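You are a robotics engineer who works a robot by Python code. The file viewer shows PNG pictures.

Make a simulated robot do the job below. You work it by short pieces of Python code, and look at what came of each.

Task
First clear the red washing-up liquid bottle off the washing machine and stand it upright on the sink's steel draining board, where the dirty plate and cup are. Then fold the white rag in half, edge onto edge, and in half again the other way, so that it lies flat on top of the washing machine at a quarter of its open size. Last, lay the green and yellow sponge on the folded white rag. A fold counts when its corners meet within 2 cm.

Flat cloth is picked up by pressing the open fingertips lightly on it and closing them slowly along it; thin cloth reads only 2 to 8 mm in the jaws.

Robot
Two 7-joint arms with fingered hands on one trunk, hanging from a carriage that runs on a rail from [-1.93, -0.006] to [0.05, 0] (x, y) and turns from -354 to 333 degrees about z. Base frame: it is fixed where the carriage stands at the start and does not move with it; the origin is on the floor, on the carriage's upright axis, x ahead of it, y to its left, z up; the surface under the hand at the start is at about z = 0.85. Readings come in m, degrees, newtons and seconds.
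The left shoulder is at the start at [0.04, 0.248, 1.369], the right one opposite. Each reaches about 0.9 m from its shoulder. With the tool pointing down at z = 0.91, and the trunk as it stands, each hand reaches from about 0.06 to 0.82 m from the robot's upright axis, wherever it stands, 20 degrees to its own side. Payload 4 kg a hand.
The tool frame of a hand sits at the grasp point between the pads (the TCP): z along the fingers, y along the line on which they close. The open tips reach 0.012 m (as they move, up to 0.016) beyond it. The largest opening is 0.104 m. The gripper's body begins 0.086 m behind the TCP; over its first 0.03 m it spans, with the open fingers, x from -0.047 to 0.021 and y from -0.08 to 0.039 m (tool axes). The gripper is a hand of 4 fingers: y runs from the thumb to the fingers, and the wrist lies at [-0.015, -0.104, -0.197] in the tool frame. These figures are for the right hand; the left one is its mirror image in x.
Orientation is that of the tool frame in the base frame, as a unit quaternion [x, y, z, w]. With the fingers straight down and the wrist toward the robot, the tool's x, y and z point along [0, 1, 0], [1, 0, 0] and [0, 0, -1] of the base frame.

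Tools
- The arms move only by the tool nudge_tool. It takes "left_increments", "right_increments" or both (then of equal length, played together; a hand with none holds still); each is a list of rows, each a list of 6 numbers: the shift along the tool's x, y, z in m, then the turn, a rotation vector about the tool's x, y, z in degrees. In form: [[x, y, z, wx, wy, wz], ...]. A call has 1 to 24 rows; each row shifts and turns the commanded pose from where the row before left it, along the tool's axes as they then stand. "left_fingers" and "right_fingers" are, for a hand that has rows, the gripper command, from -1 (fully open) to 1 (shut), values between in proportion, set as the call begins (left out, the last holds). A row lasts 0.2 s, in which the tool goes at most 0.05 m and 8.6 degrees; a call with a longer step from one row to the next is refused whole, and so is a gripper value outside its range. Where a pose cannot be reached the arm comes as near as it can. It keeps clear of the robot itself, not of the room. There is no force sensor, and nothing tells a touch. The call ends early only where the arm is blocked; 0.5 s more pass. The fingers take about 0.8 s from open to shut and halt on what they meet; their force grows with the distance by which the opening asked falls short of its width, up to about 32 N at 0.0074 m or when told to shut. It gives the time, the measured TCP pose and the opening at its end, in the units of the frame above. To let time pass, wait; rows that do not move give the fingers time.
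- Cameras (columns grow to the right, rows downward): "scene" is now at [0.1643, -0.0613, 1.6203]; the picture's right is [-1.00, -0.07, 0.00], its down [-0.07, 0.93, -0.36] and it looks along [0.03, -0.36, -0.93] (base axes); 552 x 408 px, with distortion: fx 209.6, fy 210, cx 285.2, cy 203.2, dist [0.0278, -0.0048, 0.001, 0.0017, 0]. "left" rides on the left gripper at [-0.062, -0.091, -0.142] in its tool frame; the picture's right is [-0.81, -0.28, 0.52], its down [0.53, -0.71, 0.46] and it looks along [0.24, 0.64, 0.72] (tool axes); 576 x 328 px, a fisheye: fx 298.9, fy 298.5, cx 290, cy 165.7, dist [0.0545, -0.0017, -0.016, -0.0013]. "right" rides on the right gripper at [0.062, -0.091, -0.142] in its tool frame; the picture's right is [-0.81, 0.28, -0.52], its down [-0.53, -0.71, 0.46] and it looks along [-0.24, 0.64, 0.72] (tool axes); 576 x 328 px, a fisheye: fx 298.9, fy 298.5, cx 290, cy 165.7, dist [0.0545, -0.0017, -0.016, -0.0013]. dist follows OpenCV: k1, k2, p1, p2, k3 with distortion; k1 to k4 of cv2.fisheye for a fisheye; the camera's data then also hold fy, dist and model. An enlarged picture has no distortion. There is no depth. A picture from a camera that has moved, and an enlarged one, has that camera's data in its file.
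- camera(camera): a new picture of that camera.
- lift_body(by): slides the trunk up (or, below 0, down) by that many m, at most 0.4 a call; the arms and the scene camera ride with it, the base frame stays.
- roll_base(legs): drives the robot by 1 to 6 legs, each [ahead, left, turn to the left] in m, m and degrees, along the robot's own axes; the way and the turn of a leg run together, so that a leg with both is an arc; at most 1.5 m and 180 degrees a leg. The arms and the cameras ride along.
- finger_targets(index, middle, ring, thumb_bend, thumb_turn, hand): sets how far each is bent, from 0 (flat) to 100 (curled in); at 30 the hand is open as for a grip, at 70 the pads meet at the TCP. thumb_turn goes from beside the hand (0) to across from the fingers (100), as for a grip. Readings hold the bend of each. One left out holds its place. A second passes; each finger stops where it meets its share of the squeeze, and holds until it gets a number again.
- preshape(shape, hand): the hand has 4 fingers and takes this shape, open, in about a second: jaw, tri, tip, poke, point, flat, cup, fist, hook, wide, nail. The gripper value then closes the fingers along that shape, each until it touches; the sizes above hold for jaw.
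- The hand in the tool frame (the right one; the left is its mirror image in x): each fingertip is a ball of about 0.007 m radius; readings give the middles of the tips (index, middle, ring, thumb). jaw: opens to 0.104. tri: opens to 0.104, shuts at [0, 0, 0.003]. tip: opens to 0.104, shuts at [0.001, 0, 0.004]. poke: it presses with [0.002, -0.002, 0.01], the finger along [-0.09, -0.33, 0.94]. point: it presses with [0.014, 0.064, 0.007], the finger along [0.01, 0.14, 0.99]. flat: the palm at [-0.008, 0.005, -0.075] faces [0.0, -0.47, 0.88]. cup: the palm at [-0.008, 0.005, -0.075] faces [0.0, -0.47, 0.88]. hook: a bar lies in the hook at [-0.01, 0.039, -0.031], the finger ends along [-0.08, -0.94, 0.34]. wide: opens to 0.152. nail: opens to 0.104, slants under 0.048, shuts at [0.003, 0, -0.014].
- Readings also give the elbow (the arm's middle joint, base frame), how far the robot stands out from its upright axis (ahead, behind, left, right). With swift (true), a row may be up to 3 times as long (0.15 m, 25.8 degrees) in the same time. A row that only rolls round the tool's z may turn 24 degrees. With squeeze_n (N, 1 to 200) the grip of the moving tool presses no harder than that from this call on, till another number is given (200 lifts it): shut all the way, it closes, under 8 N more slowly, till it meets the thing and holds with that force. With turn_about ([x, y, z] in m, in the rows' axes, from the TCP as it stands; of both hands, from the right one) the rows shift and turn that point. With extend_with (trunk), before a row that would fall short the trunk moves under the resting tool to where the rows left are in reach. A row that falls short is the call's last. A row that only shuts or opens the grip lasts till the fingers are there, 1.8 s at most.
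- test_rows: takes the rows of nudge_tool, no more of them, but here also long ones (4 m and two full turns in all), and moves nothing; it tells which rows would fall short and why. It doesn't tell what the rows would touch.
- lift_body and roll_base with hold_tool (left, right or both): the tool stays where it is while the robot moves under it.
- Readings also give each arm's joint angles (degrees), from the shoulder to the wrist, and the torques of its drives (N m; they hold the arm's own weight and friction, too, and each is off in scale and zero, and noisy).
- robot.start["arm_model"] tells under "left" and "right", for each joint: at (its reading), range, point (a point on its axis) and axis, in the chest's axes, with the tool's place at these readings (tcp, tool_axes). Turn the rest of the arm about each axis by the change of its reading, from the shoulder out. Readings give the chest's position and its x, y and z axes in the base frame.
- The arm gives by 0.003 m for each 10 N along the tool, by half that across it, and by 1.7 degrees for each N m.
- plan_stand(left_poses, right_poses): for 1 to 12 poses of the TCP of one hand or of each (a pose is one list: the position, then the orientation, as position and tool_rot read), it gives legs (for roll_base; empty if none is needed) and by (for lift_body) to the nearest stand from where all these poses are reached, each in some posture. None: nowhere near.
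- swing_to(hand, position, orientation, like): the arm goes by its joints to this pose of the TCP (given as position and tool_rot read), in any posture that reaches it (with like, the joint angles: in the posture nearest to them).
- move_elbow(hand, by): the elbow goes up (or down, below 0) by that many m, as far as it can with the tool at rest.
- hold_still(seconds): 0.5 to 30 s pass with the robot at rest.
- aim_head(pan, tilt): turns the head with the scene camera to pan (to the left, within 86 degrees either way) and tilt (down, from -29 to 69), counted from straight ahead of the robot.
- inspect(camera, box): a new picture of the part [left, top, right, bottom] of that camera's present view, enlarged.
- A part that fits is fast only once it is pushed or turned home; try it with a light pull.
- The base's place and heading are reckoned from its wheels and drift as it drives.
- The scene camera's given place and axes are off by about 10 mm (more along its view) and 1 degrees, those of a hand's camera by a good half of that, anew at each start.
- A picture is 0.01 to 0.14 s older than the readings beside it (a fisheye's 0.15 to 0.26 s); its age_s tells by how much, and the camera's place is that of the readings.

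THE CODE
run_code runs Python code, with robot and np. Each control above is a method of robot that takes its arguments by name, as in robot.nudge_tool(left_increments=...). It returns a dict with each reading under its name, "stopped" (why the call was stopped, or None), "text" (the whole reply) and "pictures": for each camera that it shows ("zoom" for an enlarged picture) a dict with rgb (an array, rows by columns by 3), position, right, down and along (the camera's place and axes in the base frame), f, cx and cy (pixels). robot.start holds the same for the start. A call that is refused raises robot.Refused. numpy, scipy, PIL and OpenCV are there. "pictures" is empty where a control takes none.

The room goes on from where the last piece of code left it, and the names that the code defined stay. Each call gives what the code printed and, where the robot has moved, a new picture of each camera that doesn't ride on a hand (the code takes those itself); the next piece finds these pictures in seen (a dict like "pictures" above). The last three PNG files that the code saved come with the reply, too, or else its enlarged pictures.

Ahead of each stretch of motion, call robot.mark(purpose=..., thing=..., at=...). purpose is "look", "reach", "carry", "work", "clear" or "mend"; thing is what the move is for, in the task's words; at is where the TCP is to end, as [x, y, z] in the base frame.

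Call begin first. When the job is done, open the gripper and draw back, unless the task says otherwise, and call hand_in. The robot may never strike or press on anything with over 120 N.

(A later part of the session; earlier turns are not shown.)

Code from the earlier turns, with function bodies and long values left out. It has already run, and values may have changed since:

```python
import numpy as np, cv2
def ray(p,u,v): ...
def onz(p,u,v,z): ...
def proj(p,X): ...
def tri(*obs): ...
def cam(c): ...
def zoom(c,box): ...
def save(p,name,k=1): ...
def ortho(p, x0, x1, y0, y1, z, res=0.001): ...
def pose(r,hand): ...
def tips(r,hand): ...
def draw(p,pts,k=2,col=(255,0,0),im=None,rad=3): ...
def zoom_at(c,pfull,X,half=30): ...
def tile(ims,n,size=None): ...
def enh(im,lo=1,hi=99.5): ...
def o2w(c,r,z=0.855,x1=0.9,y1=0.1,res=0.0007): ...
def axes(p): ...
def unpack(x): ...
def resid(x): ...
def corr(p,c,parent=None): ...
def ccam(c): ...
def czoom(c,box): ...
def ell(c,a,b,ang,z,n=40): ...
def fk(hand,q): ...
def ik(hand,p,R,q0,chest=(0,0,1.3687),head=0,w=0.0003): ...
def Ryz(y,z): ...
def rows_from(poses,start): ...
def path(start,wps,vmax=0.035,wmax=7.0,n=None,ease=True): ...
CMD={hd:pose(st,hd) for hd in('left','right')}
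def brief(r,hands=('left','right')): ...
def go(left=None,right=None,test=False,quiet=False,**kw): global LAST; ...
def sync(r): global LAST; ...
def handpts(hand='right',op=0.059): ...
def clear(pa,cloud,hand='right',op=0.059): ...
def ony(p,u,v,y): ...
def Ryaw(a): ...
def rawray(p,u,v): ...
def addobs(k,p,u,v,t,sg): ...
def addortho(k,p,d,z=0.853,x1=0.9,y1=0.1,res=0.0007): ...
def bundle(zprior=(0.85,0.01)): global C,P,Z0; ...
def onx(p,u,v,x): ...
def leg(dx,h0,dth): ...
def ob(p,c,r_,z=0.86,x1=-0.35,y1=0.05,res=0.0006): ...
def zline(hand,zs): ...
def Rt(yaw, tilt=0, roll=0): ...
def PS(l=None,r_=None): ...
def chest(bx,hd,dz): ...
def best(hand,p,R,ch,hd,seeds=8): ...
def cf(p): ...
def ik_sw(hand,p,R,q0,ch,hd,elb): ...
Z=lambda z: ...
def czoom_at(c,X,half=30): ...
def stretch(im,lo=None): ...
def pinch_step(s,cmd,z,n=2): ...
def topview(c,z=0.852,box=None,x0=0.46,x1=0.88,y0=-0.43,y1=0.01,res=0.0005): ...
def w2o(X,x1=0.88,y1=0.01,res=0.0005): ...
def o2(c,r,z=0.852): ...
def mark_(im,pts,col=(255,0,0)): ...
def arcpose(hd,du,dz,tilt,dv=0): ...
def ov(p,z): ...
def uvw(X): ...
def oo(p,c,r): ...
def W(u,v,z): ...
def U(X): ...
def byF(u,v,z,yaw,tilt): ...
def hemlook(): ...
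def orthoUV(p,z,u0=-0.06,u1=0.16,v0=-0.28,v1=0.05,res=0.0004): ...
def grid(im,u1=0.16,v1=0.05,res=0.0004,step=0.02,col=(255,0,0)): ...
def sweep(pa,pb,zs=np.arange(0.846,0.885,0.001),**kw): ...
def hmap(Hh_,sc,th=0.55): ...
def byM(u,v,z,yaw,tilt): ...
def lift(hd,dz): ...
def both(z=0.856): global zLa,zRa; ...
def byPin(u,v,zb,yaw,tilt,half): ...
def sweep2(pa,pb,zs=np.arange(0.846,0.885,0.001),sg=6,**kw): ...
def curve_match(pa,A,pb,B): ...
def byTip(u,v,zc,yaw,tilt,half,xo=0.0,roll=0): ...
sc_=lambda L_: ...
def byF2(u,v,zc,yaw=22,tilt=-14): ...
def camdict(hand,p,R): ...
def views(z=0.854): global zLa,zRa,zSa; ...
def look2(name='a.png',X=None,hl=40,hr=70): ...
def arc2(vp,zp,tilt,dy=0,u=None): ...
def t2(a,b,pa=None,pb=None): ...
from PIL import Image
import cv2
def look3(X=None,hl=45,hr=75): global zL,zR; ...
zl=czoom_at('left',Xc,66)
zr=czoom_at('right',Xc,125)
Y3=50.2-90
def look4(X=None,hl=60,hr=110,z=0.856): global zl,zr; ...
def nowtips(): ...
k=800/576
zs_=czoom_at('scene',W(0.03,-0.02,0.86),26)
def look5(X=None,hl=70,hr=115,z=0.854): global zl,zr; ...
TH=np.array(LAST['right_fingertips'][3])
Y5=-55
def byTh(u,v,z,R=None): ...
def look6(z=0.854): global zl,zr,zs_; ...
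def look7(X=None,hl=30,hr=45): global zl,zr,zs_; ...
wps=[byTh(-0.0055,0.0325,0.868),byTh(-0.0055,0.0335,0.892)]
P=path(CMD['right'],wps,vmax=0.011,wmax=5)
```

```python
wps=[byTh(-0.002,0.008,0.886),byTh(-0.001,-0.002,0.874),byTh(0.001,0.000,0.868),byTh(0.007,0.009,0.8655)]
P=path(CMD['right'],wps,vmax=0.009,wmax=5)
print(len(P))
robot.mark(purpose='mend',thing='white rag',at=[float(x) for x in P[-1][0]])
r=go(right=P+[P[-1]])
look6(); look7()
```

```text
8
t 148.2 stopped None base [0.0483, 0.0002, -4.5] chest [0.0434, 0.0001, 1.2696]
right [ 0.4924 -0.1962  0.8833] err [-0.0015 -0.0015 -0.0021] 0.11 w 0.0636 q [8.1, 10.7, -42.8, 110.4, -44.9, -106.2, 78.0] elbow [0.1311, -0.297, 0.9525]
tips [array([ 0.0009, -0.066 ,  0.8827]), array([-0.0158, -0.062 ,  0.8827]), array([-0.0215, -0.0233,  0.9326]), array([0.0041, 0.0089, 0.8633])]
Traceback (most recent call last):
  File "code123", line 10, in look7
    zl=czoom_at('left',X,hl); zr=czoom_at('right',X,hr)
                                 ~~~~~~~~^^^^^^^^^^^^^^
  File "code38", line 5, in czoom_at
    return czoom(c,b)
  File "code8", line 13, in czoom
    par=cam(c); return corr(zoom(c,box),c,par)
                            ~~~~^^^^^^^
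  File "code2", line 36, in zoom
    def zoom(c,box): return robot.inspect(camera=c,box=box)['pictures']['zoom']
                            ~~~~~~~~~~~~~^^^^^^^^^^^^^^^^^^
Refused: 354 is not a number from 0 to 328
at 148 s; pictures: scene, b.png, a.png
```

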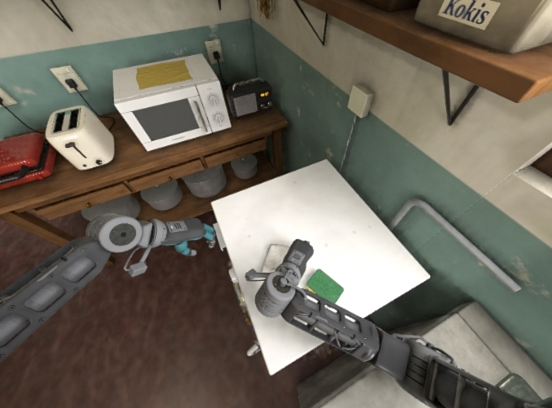

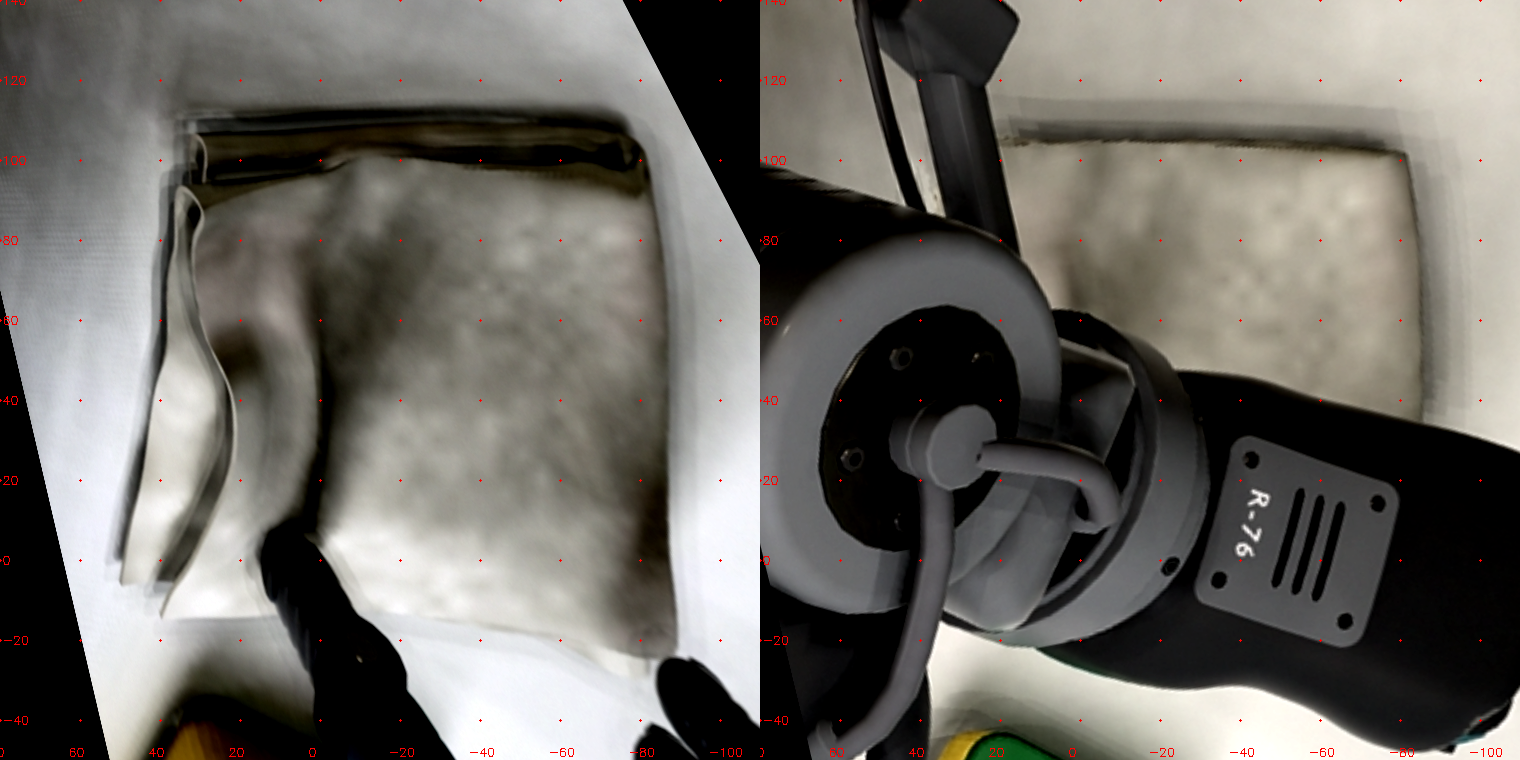

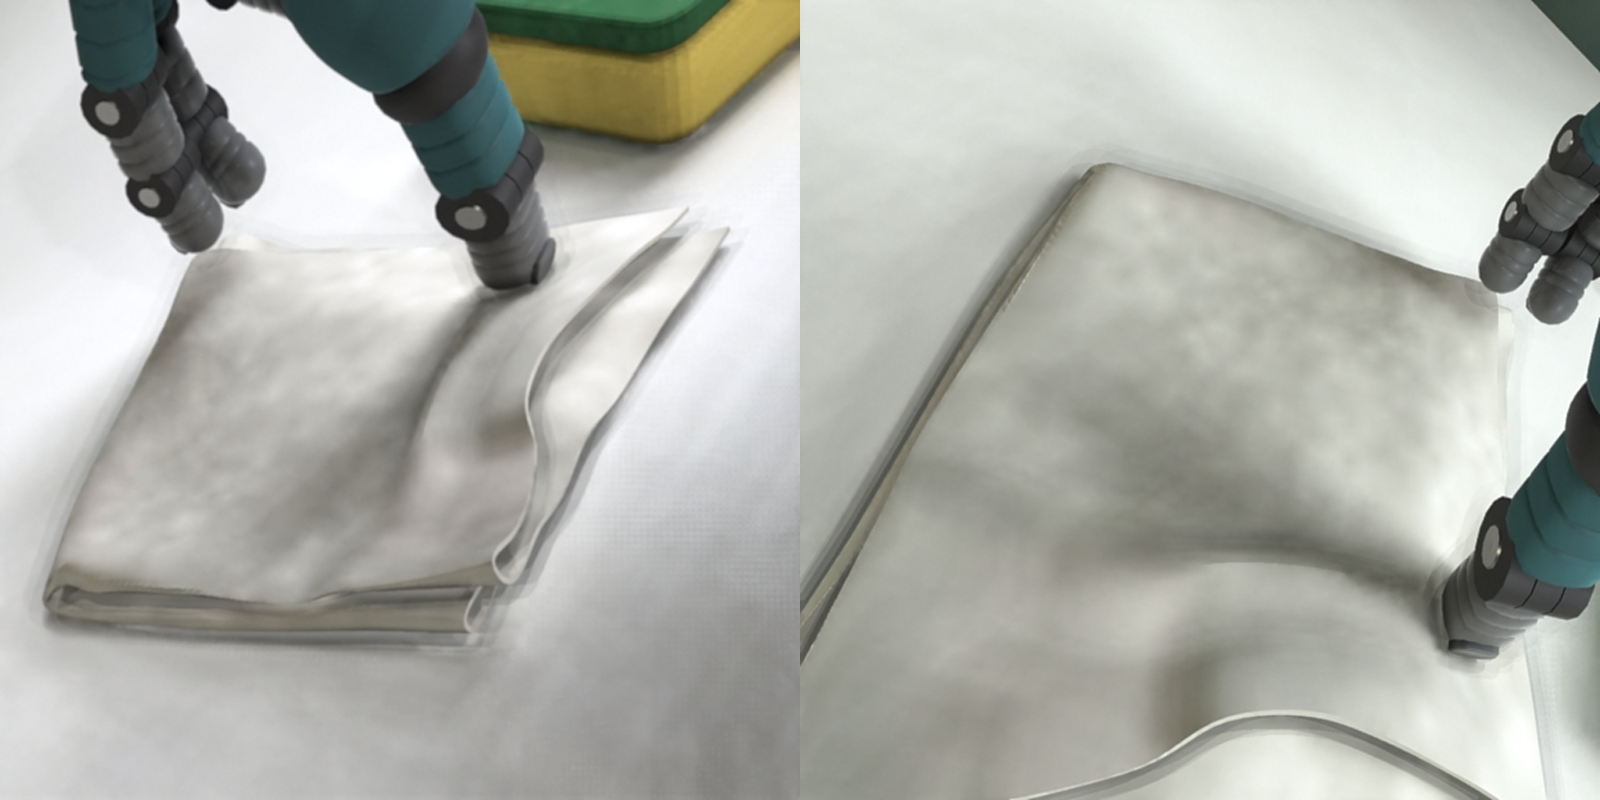

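```python
Y6=Y3+15; R6=Rt(Y6,25)
th_new=np.array([0,-0.0065,0.0035])
p_h=W(0.0,0.0445,0.886)-R6.apply(th_new)
wps=[byTh(0.007,0.009,0.876),byTh(0.004,0.03,0.890,Rt(Y5+6,18)),(p_h+np.array([0,0,0.016]),R6)]
P=path(CMD['right'],wps,vmax=0.02,wmax=6)
print(len(P))
R7=Rt(Y6,0)
rr=go(right=P+[(W(-0.002,0.034,0.859)-R6.apply(th_new),R6),(W(0.01,0.018,0.8605)-R7.apply([0.0085,0.01,0.004]),R7)],test=True)
print([np.round(U(p+R.apply(TH)),3) for p,R in P])
```

```text
8
every row is in reach
right fingertips at the last pose, as now bent (base frame): [[0.445, -0.14, 0.859], [0.438, -0.156, 0.859], [0.416, -0.163, 0.918], [0.369, -0.123, 0.865]]
[array([0.007, 0.009, 0.873]), array([0.005, 0.017, 0.885]), array([0.002, 0.036, 0.889]), array([-0.003,  0.052,  0.888]), array([-0.008,  0.067,  0.886]), array([-0.015,  0.082,  0.884]), array([-0.02 ,  0.093,  0.882]), array([-0.022,  0.097,  0.882])]
at 148 s; pictures: scene
```

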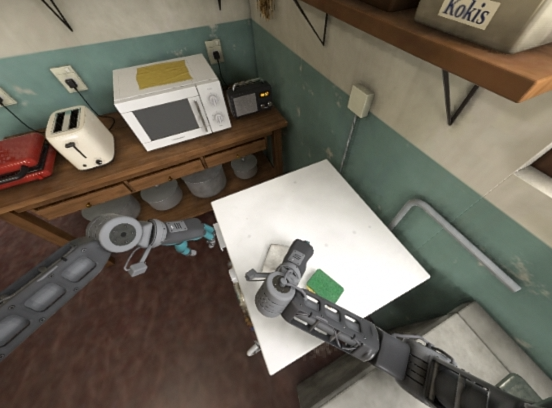

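```python
robot.mark(purpose='mend',thing='white rag',at=[float(x) for x in (W(-0.002,0.034,0.859)-R6.apply(th_new))])
r=go(right=P)
r=robot.finger_targets(middle=37,thumb_bend=71,hand='right'); LAST=r
print(r['stopped'],r['right_bend'],r['right_fingertips'])
def look8(X=None,hl=34):
    global zl,zr
    X=W(0.0,0.022,0.858) if X is None else X
    zl=czoom_at('left',X,hl)
    try: zr=czoom_at('right',X,60)
    except Exception as e: zr=ccam('right')
    Image.fromarray(np.hstack([cv2.resize(p['rgb'],(800,800),interpolation=cv2.INTER_CUBIC) for p in (zl,zr)])).save('c.png')
look6(); look8()
```

```text
t 150.4 stopped None base [0.0483, 0.0002, -4.4] chest [0.0434, 0.0001, 1.2698]
right [ 0.4246 -0.133   0.907 ] err [ 0.0011 -0.0009 -0.0009] 0.32 w 0.0636 q [-2.5, 23.4, -54.8, 129.4, -49.1, -91.1, 70.2] elbow [0.0594, -0.3571, 0.9603]
None [67.0, 37.0, 95.0, 73.0, 100.0] [[0.008, 0.0098, 0.004], [-0.0108, 0.0502, 0.0043], [-0.0248, -0.0073, -0.0547], [0.001, -0.006, 0.0031]]
tips [array([0.0116, 0.0304, 0.9076]), array([ 0.0028, -0.0099,  0.9243]), array([-0.0307,  0.0609,  0.9533]), array([0.0011, 0.0428, 0.9017])]
at 152 s; pictures: scene, b.png, a.png, c.png
```

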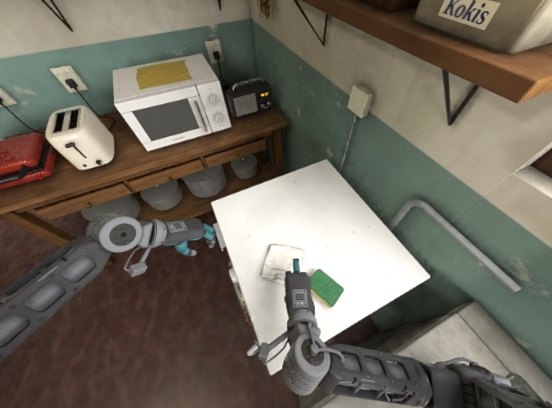

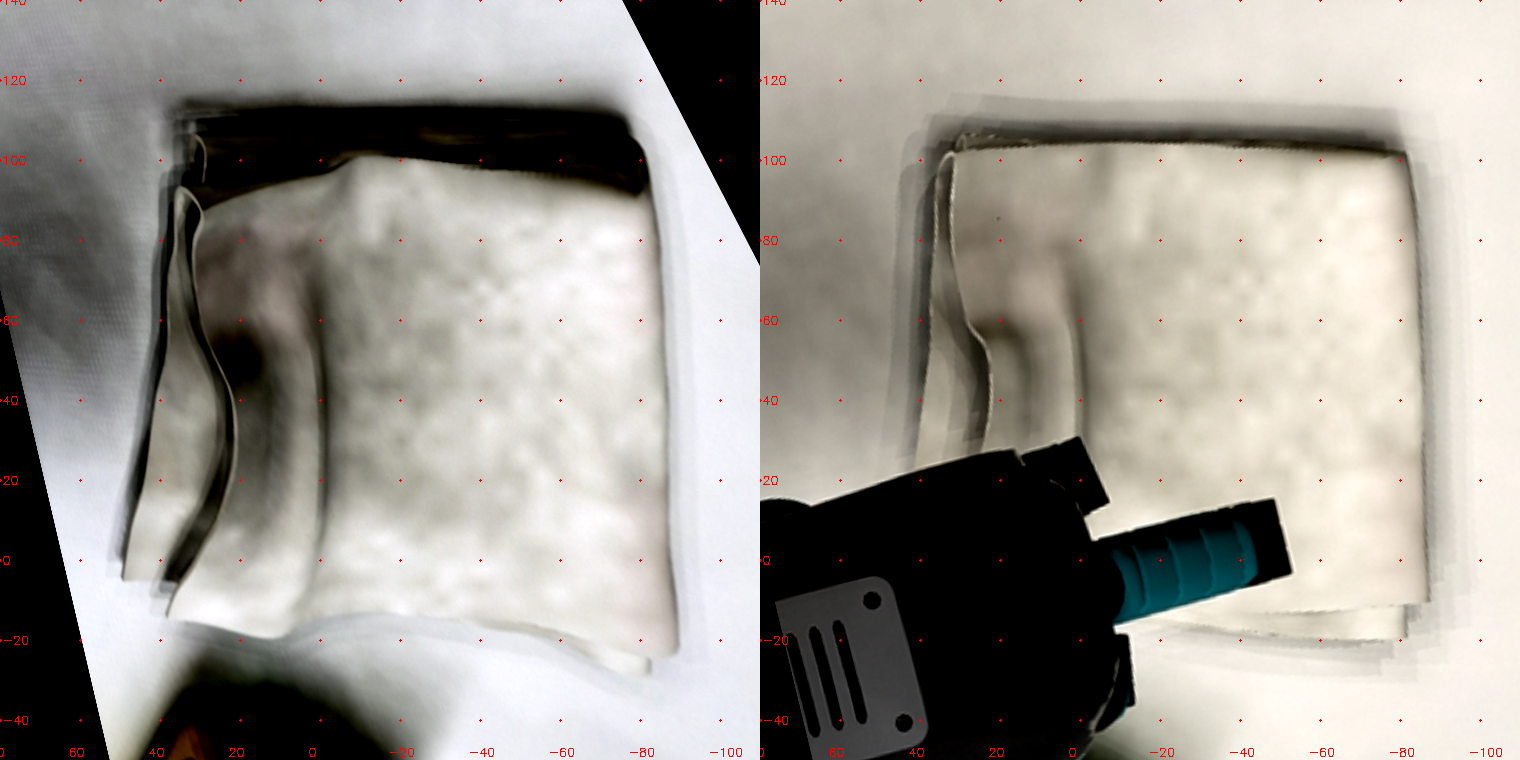

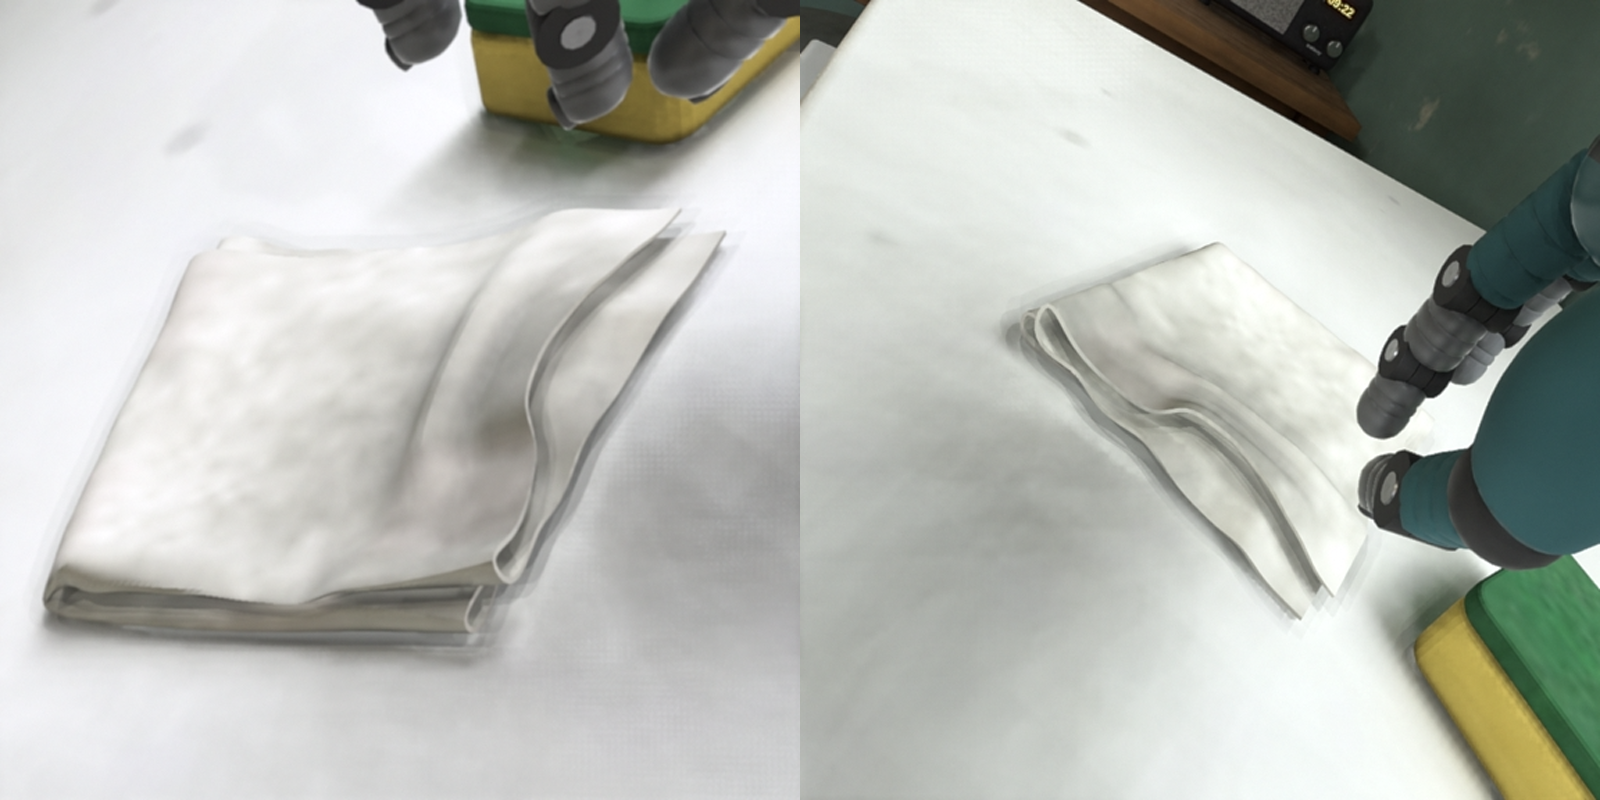

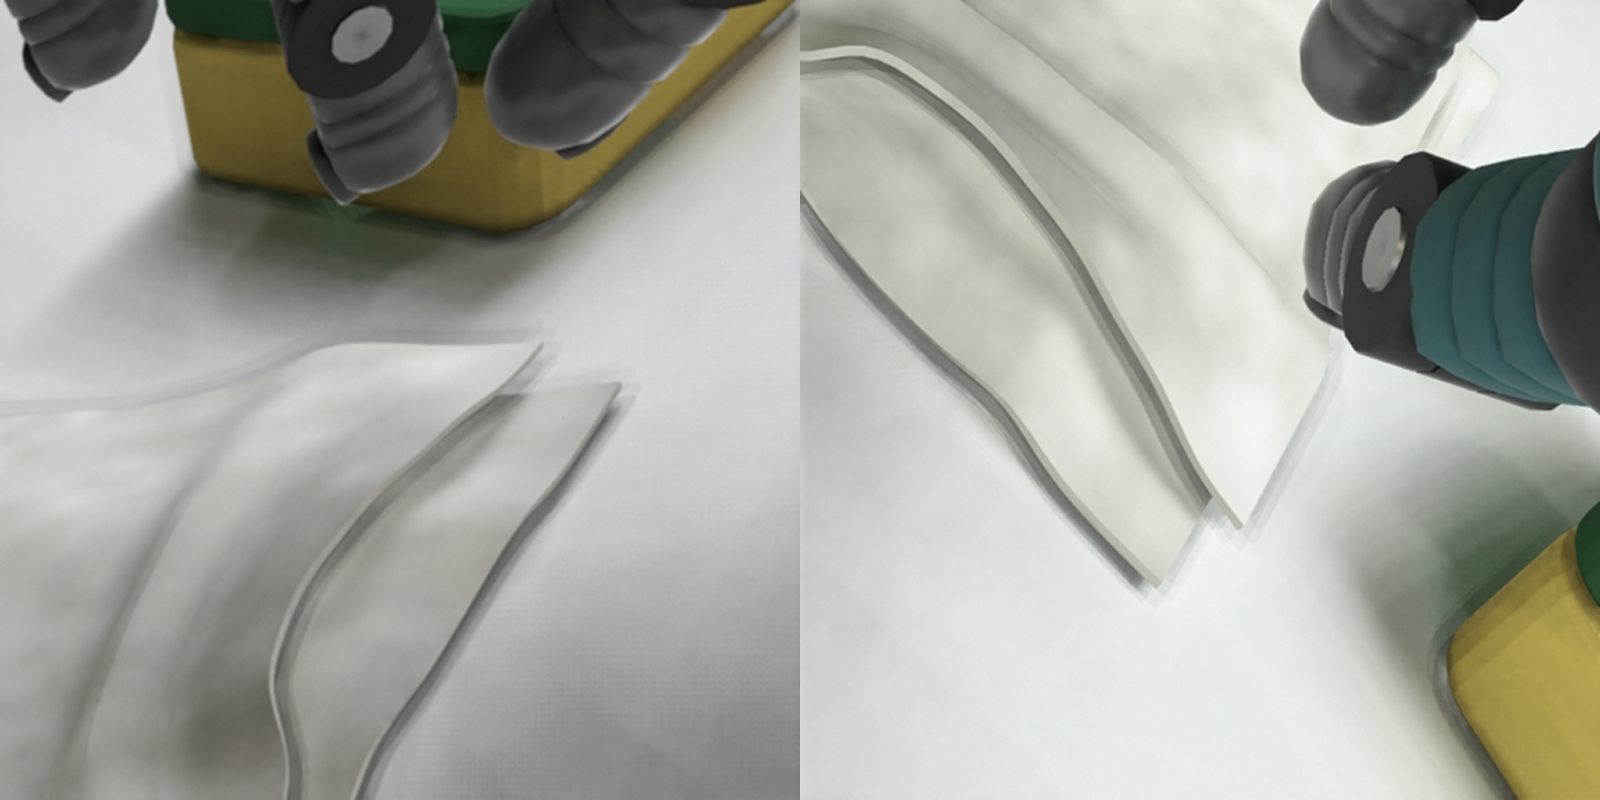

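```python
for nm,a,b in [('F1',(620,384),(360,583)),('F2',(542,343),(442,525))]:
    X=tri((zl,a[0]/k,a[1]/k),(zr,b[0]/k,b[1]/k)); print(nm,U(X[0]),X[1], 'left on z', U(onz(zl,a[0]/k,a[1]/k,0.852 if nm=='F1' else 0.856)))
FT=np.array(LAST['right_fingertips']); TH=FT[3]; IX=FT[0]; MD=FT[1]
R6=Rt(Y6,22)
wps=[byTh(0.0,0.045,0.875,R6),byTh(-0.001,0.045,0.863,R6)]
P=path(CMD['right'],wps,vmax=0.013,wmax=5)
r=go(right=P+[P[-1]])
print([np.round(U(t),4) for t in tips(LAST,'right')])
look8()
```

```text
F1 [-0.0058  0.049   0.8535] [0.0006, 0.0006] left on z [-0.0068  0.049   0.852 ]
F2 [-0.0101  0.0395  0.8577] [0.0006, 0.0006] left on z [-0.0114  0.0393  0.856 ]
t 152.7 stopped None base [0.0483, 0.0002, -4.4] chest [0.0434, 0.0002, 1.2698]
right [ 0.4193 -0.133   0.866 ] err [-0.0028  0.0004 -0.0021] 0.29 w 0.0031 q [-4.3, 23.7, -53.7, 125.0, -47.0, -87.5, 73.7] elbow [0.0519, -0.3557, 0.9588]
[array([0.0082, 0.0347, 0.866 ]), array([-0.0005, -0.0064,  0.8808]), array([-0.0334,  0.0629,  0.9139]), array([-0.0024,  0.0474,  0.8609])]
at 153 s; pictures: scene, c.png
```

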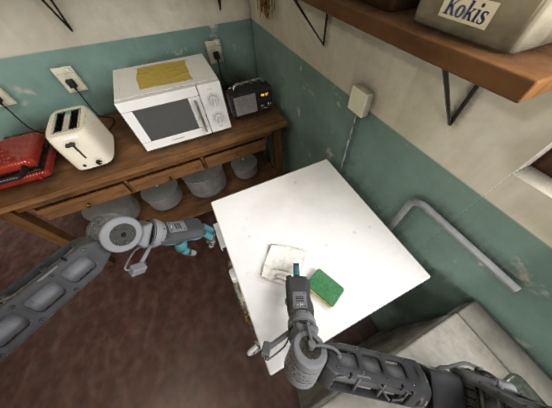

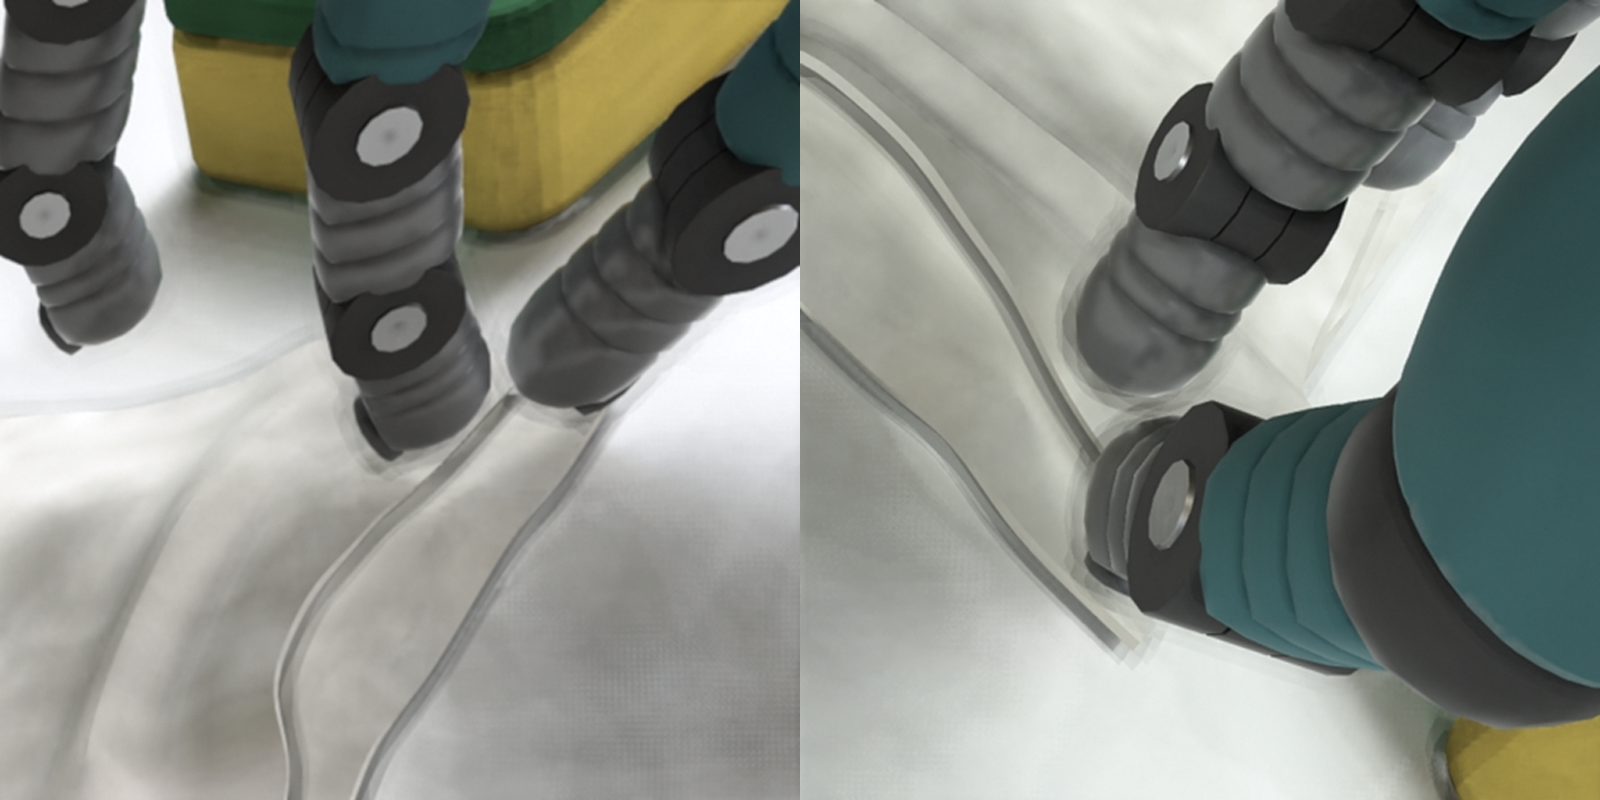

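```python
T=tips(LAST,'right')
for p in (zl,zr):
    print([np.round(np.array(proj(p,t))[0]*k) for t in T])
for nm,a,b in [('thumb',(562,355),(335,485)),('index',(435,392),(342,325))]:
    X=tri((zl,a[0]/k,a[1]/k),(zr,b[0]/k,b[1]/k)); print(nm,U(X[0]),X[1])
print(U(onz(zr,330/k,650/k,0.8525)))
```

```text
[array([448., 395.]), array([115., 300.]), array([ 826., -306.]), array([592., 352.])]
[array([351., 345.]), array([590., 135.]), array([1107.,  480.]), array([372., 524.])]
thumb [0.0014 0.0458 0.8622] [0.0017, 0.0017]
index [0.0097 0.0339 0.8672] [0.0006, 0.0006]
[-0.0062  0.054   0.8525]
at 153 s; pictures: none, as the robot has not moved
```

```python
P=[byTh(-0.0005,0.0435,0.860,R6),byTh(-0.0005,0.0435,0.8592,R6),byTh(-0.0008,0.040,0.8592,R6),byTh(-0.001,0.0365,0.8592,R6),byTh(-0.0012,0.033,0.8592,R6)]
r=go(right=P+[P[-1]])
print([np.round(U(t),4) for t in tips(LAST,'right')])
look6(); look8()
```

```text
t 154.1 stopped None base [0.0483, 0.0002, -4.4] chest [0.0438, 0.0, 1.2682]
right [ 0.43   -0.1407  0.8639] err [-0.0012  0.0006 -0.0004] 0.29 w 0.0017 q [-3.0, 24.6, -53.0, 124.3, -45.1, -86.9, 74.1] elbow [0.0587, -0.3614, 0.9626]
[array([0.0091, 0.0215, 0.8639]), array([ 0.0005, -0.0196,  0.8787]), array([-0.0324,  0.0497,  0.9118]), array([-0.0011,  0.0333,  0.8602])]
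tips [array([0.0091, 0.0215, 0.8639]), array([ 0.0005, -0.0196,  0.8787]), array([-0.0324,  0.0497,  0.9118]), array([-0.0011,  0.0333,  0.8602])]
at 154 s; pictures: scene, b.png, a.png, c.png
```

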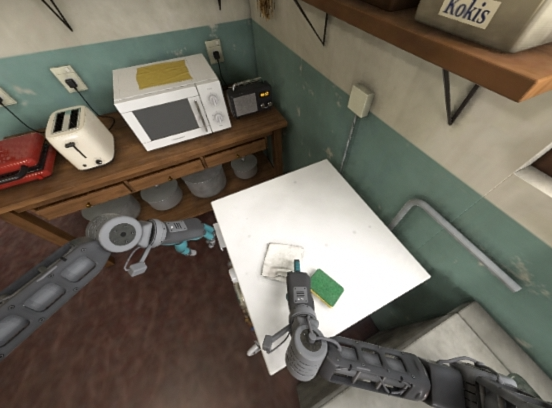

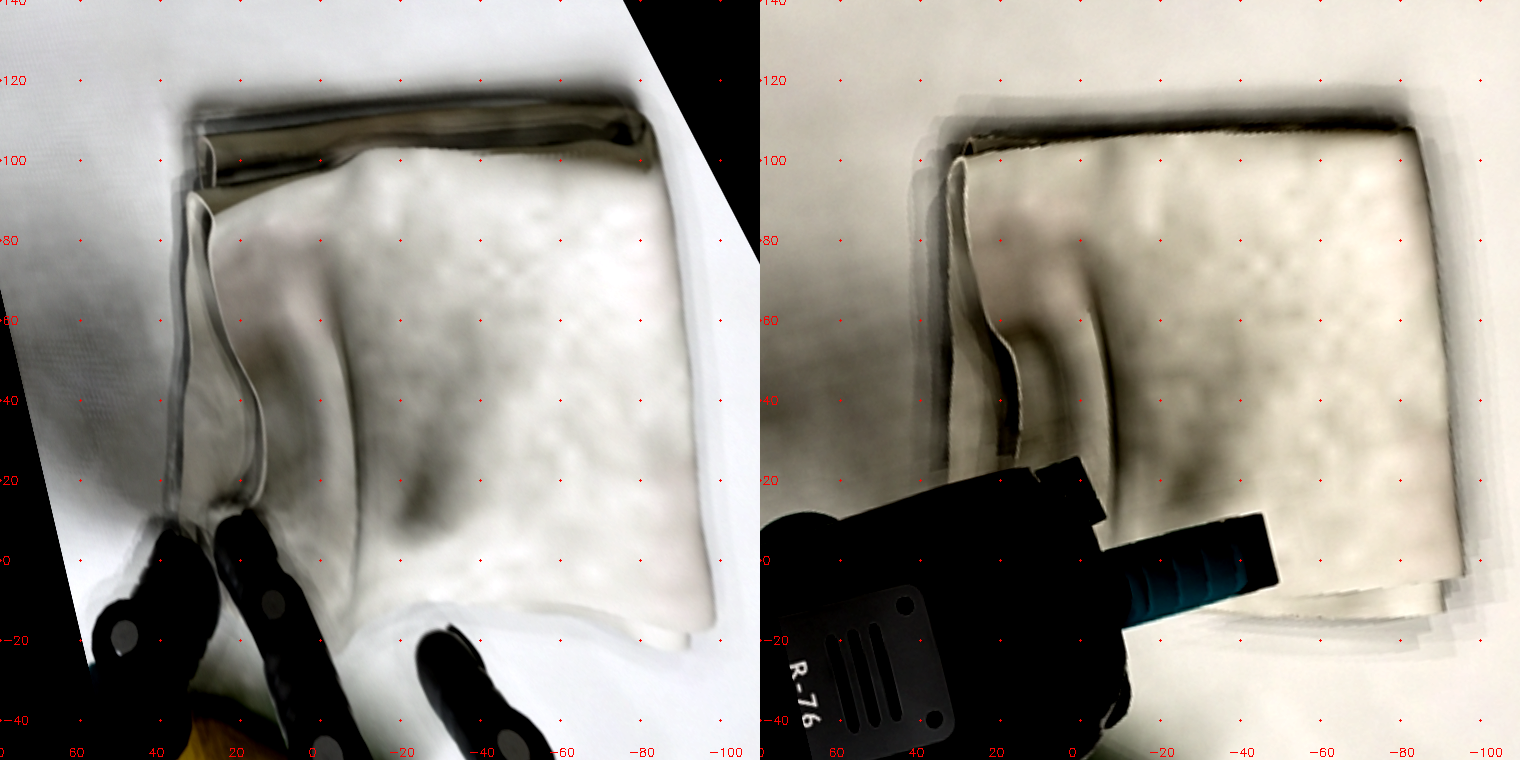

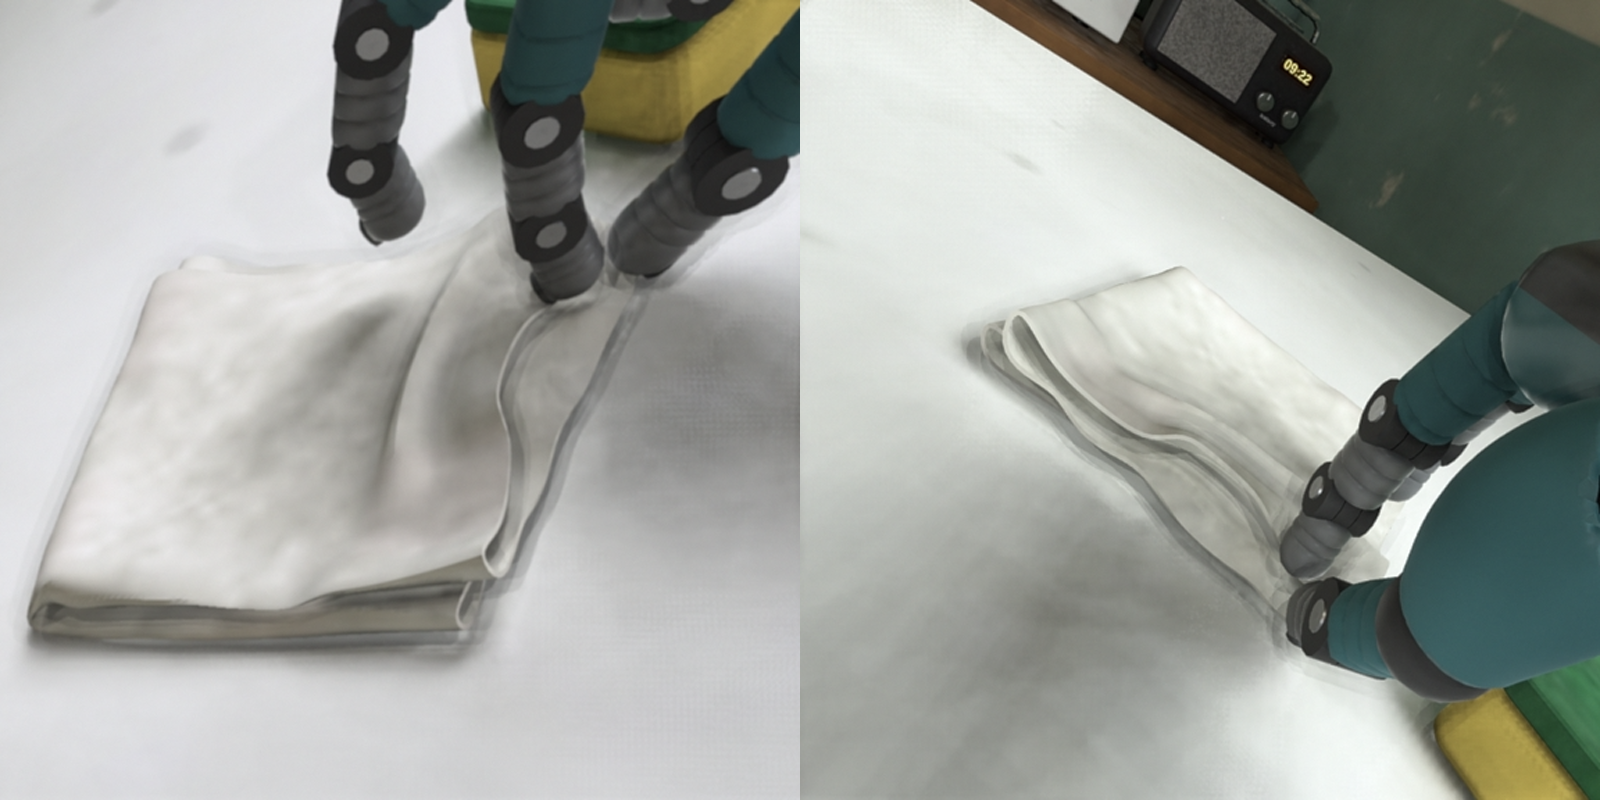

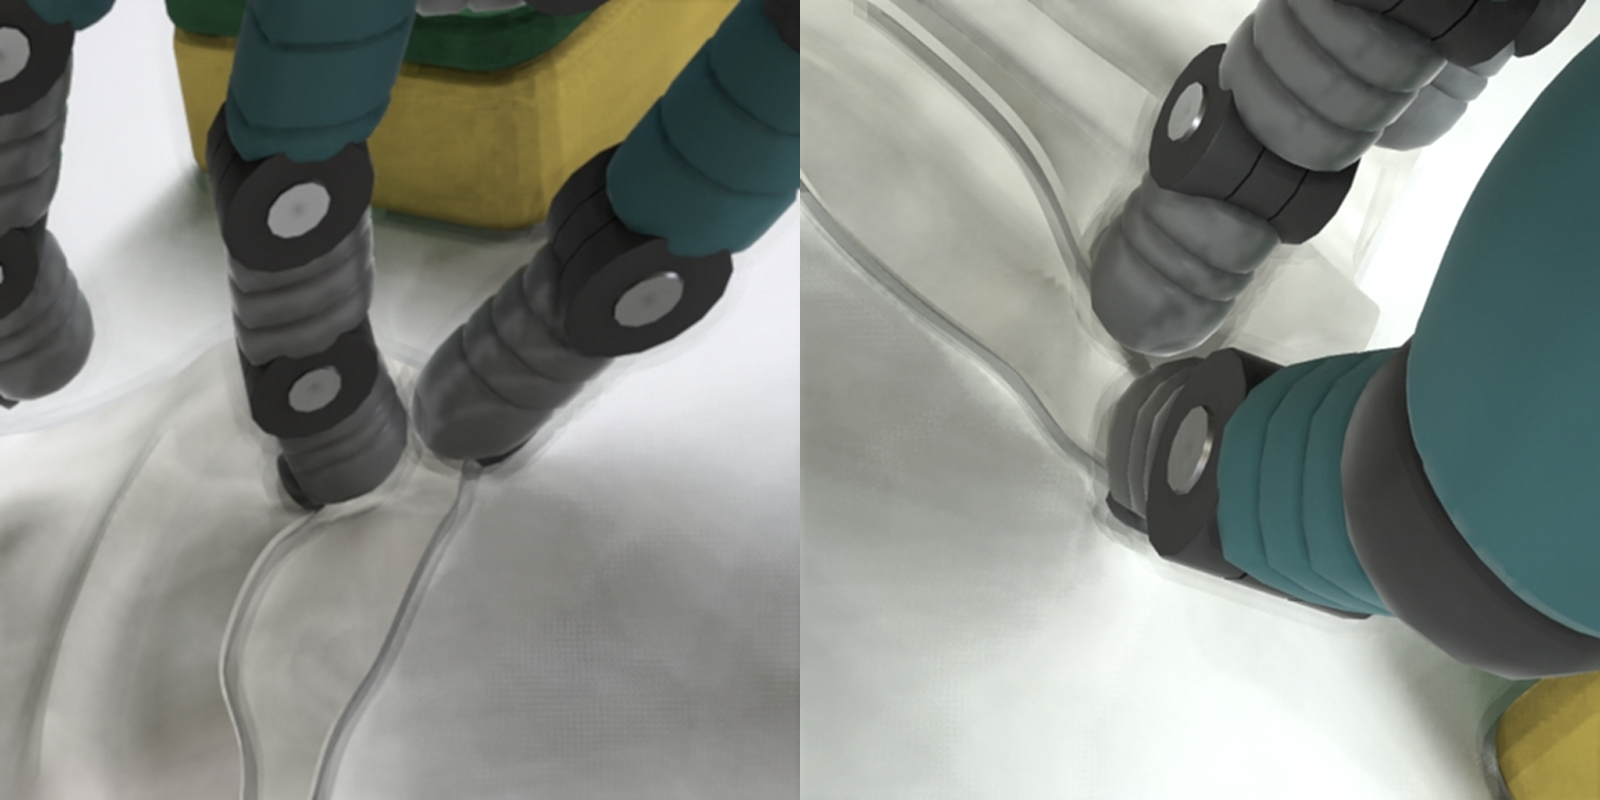

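```python
for roll in (-10,10):
    for tl in (2,3,4,5):
        R=Rt(Y6,tl,roll); p,_=byTh(-0.001,0.031,0.859,R)
        print(roll,tl,[np.round(U(p+R.apply(f)),4) for f in (IX,MD)])
```

```text
-10 2 [array([0.0096, 0.0174, 0.8575]), array([ 0.0021, -0.0263,  0.8618])]
-10 3 [array([0.0096, 0.0174, 0.8577]), array([ 0.0021, -0.0262,  0.8628])]
-10 4 [array([0.0096, 0.0174, 0.858 ]), array([ 0.0021, -0.0262,  0.8638])]
-10 5 [array([0.0096, 0.0174, 0.8583]), array([ 0.002 , -0.0261,  0.8648])]
10 2 [array([0.0099, 0.0176, 0.8599]), array([ 0.0025, -0.0263,  0.8577])]
10 3 [array([0.0099, 0.0176, 0.8602]), array([ 0.0025, -0.0263,  0.8587])]
10 4 [array([0.0099, 0.0176, 0.8604]), array([ 0.0025, -0.0263,  0.8597])]
10 5 [array([0.0099, 0.0176, 0.8607]), array([ 0.0025, -0.0263,  0.8607])]
at 154 s; pictures: none, as the robot has not moved
```

```python
for tl in (7,8,9):
    R=Rt(Y6,tl,25); p,_=byTh(-0.001,0.031,0.859,R)
    print(tl,[np.round(U(p+R.apply(f)),4) for f in (IX,MD)])
R8=Rt(Y6,8.3,25)
wps=[byTh(-0.0022,0.0325,0.859,Rt(Y6,20,13)),byTh(-0.0035,0.031,0.859,R8)]
P=path(CMD['right'],wps,vmax=0.01,wmax=6)
print(len(P))
rr=go(right=P,test=True)
```

```text
7 [array([0.0095, 0.0178, 0.8631]), array([ 0.0038, -0.0262,  0.8598])]
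8 [array([0.0095, 0.0179, 0.8633]), array([ 0.0038, -0.0262,  0.8608])]
9 [array([0.0094, 0.018 , 0.8636]), array([ 0.0038, -0.0262,  0.8618])]
6
every row is in reach
right fingertips at the last pose, as now bent (base frame): [[0.443, -0.142, 0.862], [0.473, -0.175, 0.86], [0.4, -0.183, 0.899], [0.428, -0.143, 0.859]]
at 154 s; pictures: scene
```

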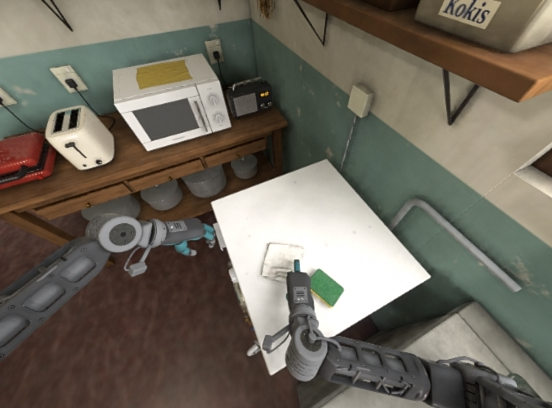

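```python
R8=Rt(Y6,7.6,20)
wps=[byTh(-0.0022,0.0325,0.859,Rt(Y6,19,12)),byTh(-0.003,0.031,0.859,R8)]
P=path(CMD['right'],wps,vmax=0.01,wmax=6)
r=go(right=P+[P[-1]])
print([np.round(U(t),4) for t in tips(LAST,'right')])
look6(); look8(hl=40)
```

```text
t 156.0 stopped None base [0.0483, 0.0002, -4.4] chest [0.0428, 0.0012, 1.2702]
right [ 0.4297 -0.1449  0.8626] err [-0.0025  0.0004  0.0003] 0.3 w 0.0018 q [-7.0, 35.6, -41.3, 131.3, -17.9, -70.6, 82.5] elbow [0.0402, -0.4212, 0.9948]
[array([0.0064, 0.02  , 0.8629]), array([-0.0002, -0.024 ,  0.8618]), array([-0.0486,  0.0292,  0.9042]), array([-0.0057,  0.0301,  0.861 ])]
tips [array([0.0064, 0.02  , 0.8629]), array([-0.0002, -0.024 ,  0.8618]), array([-0.0486,  0.0292,  0.9042]), array([-0.0057,  0.0301,  0.861 ])]
at 156 s; pictures: scene, b.png, a.png, c.png
```

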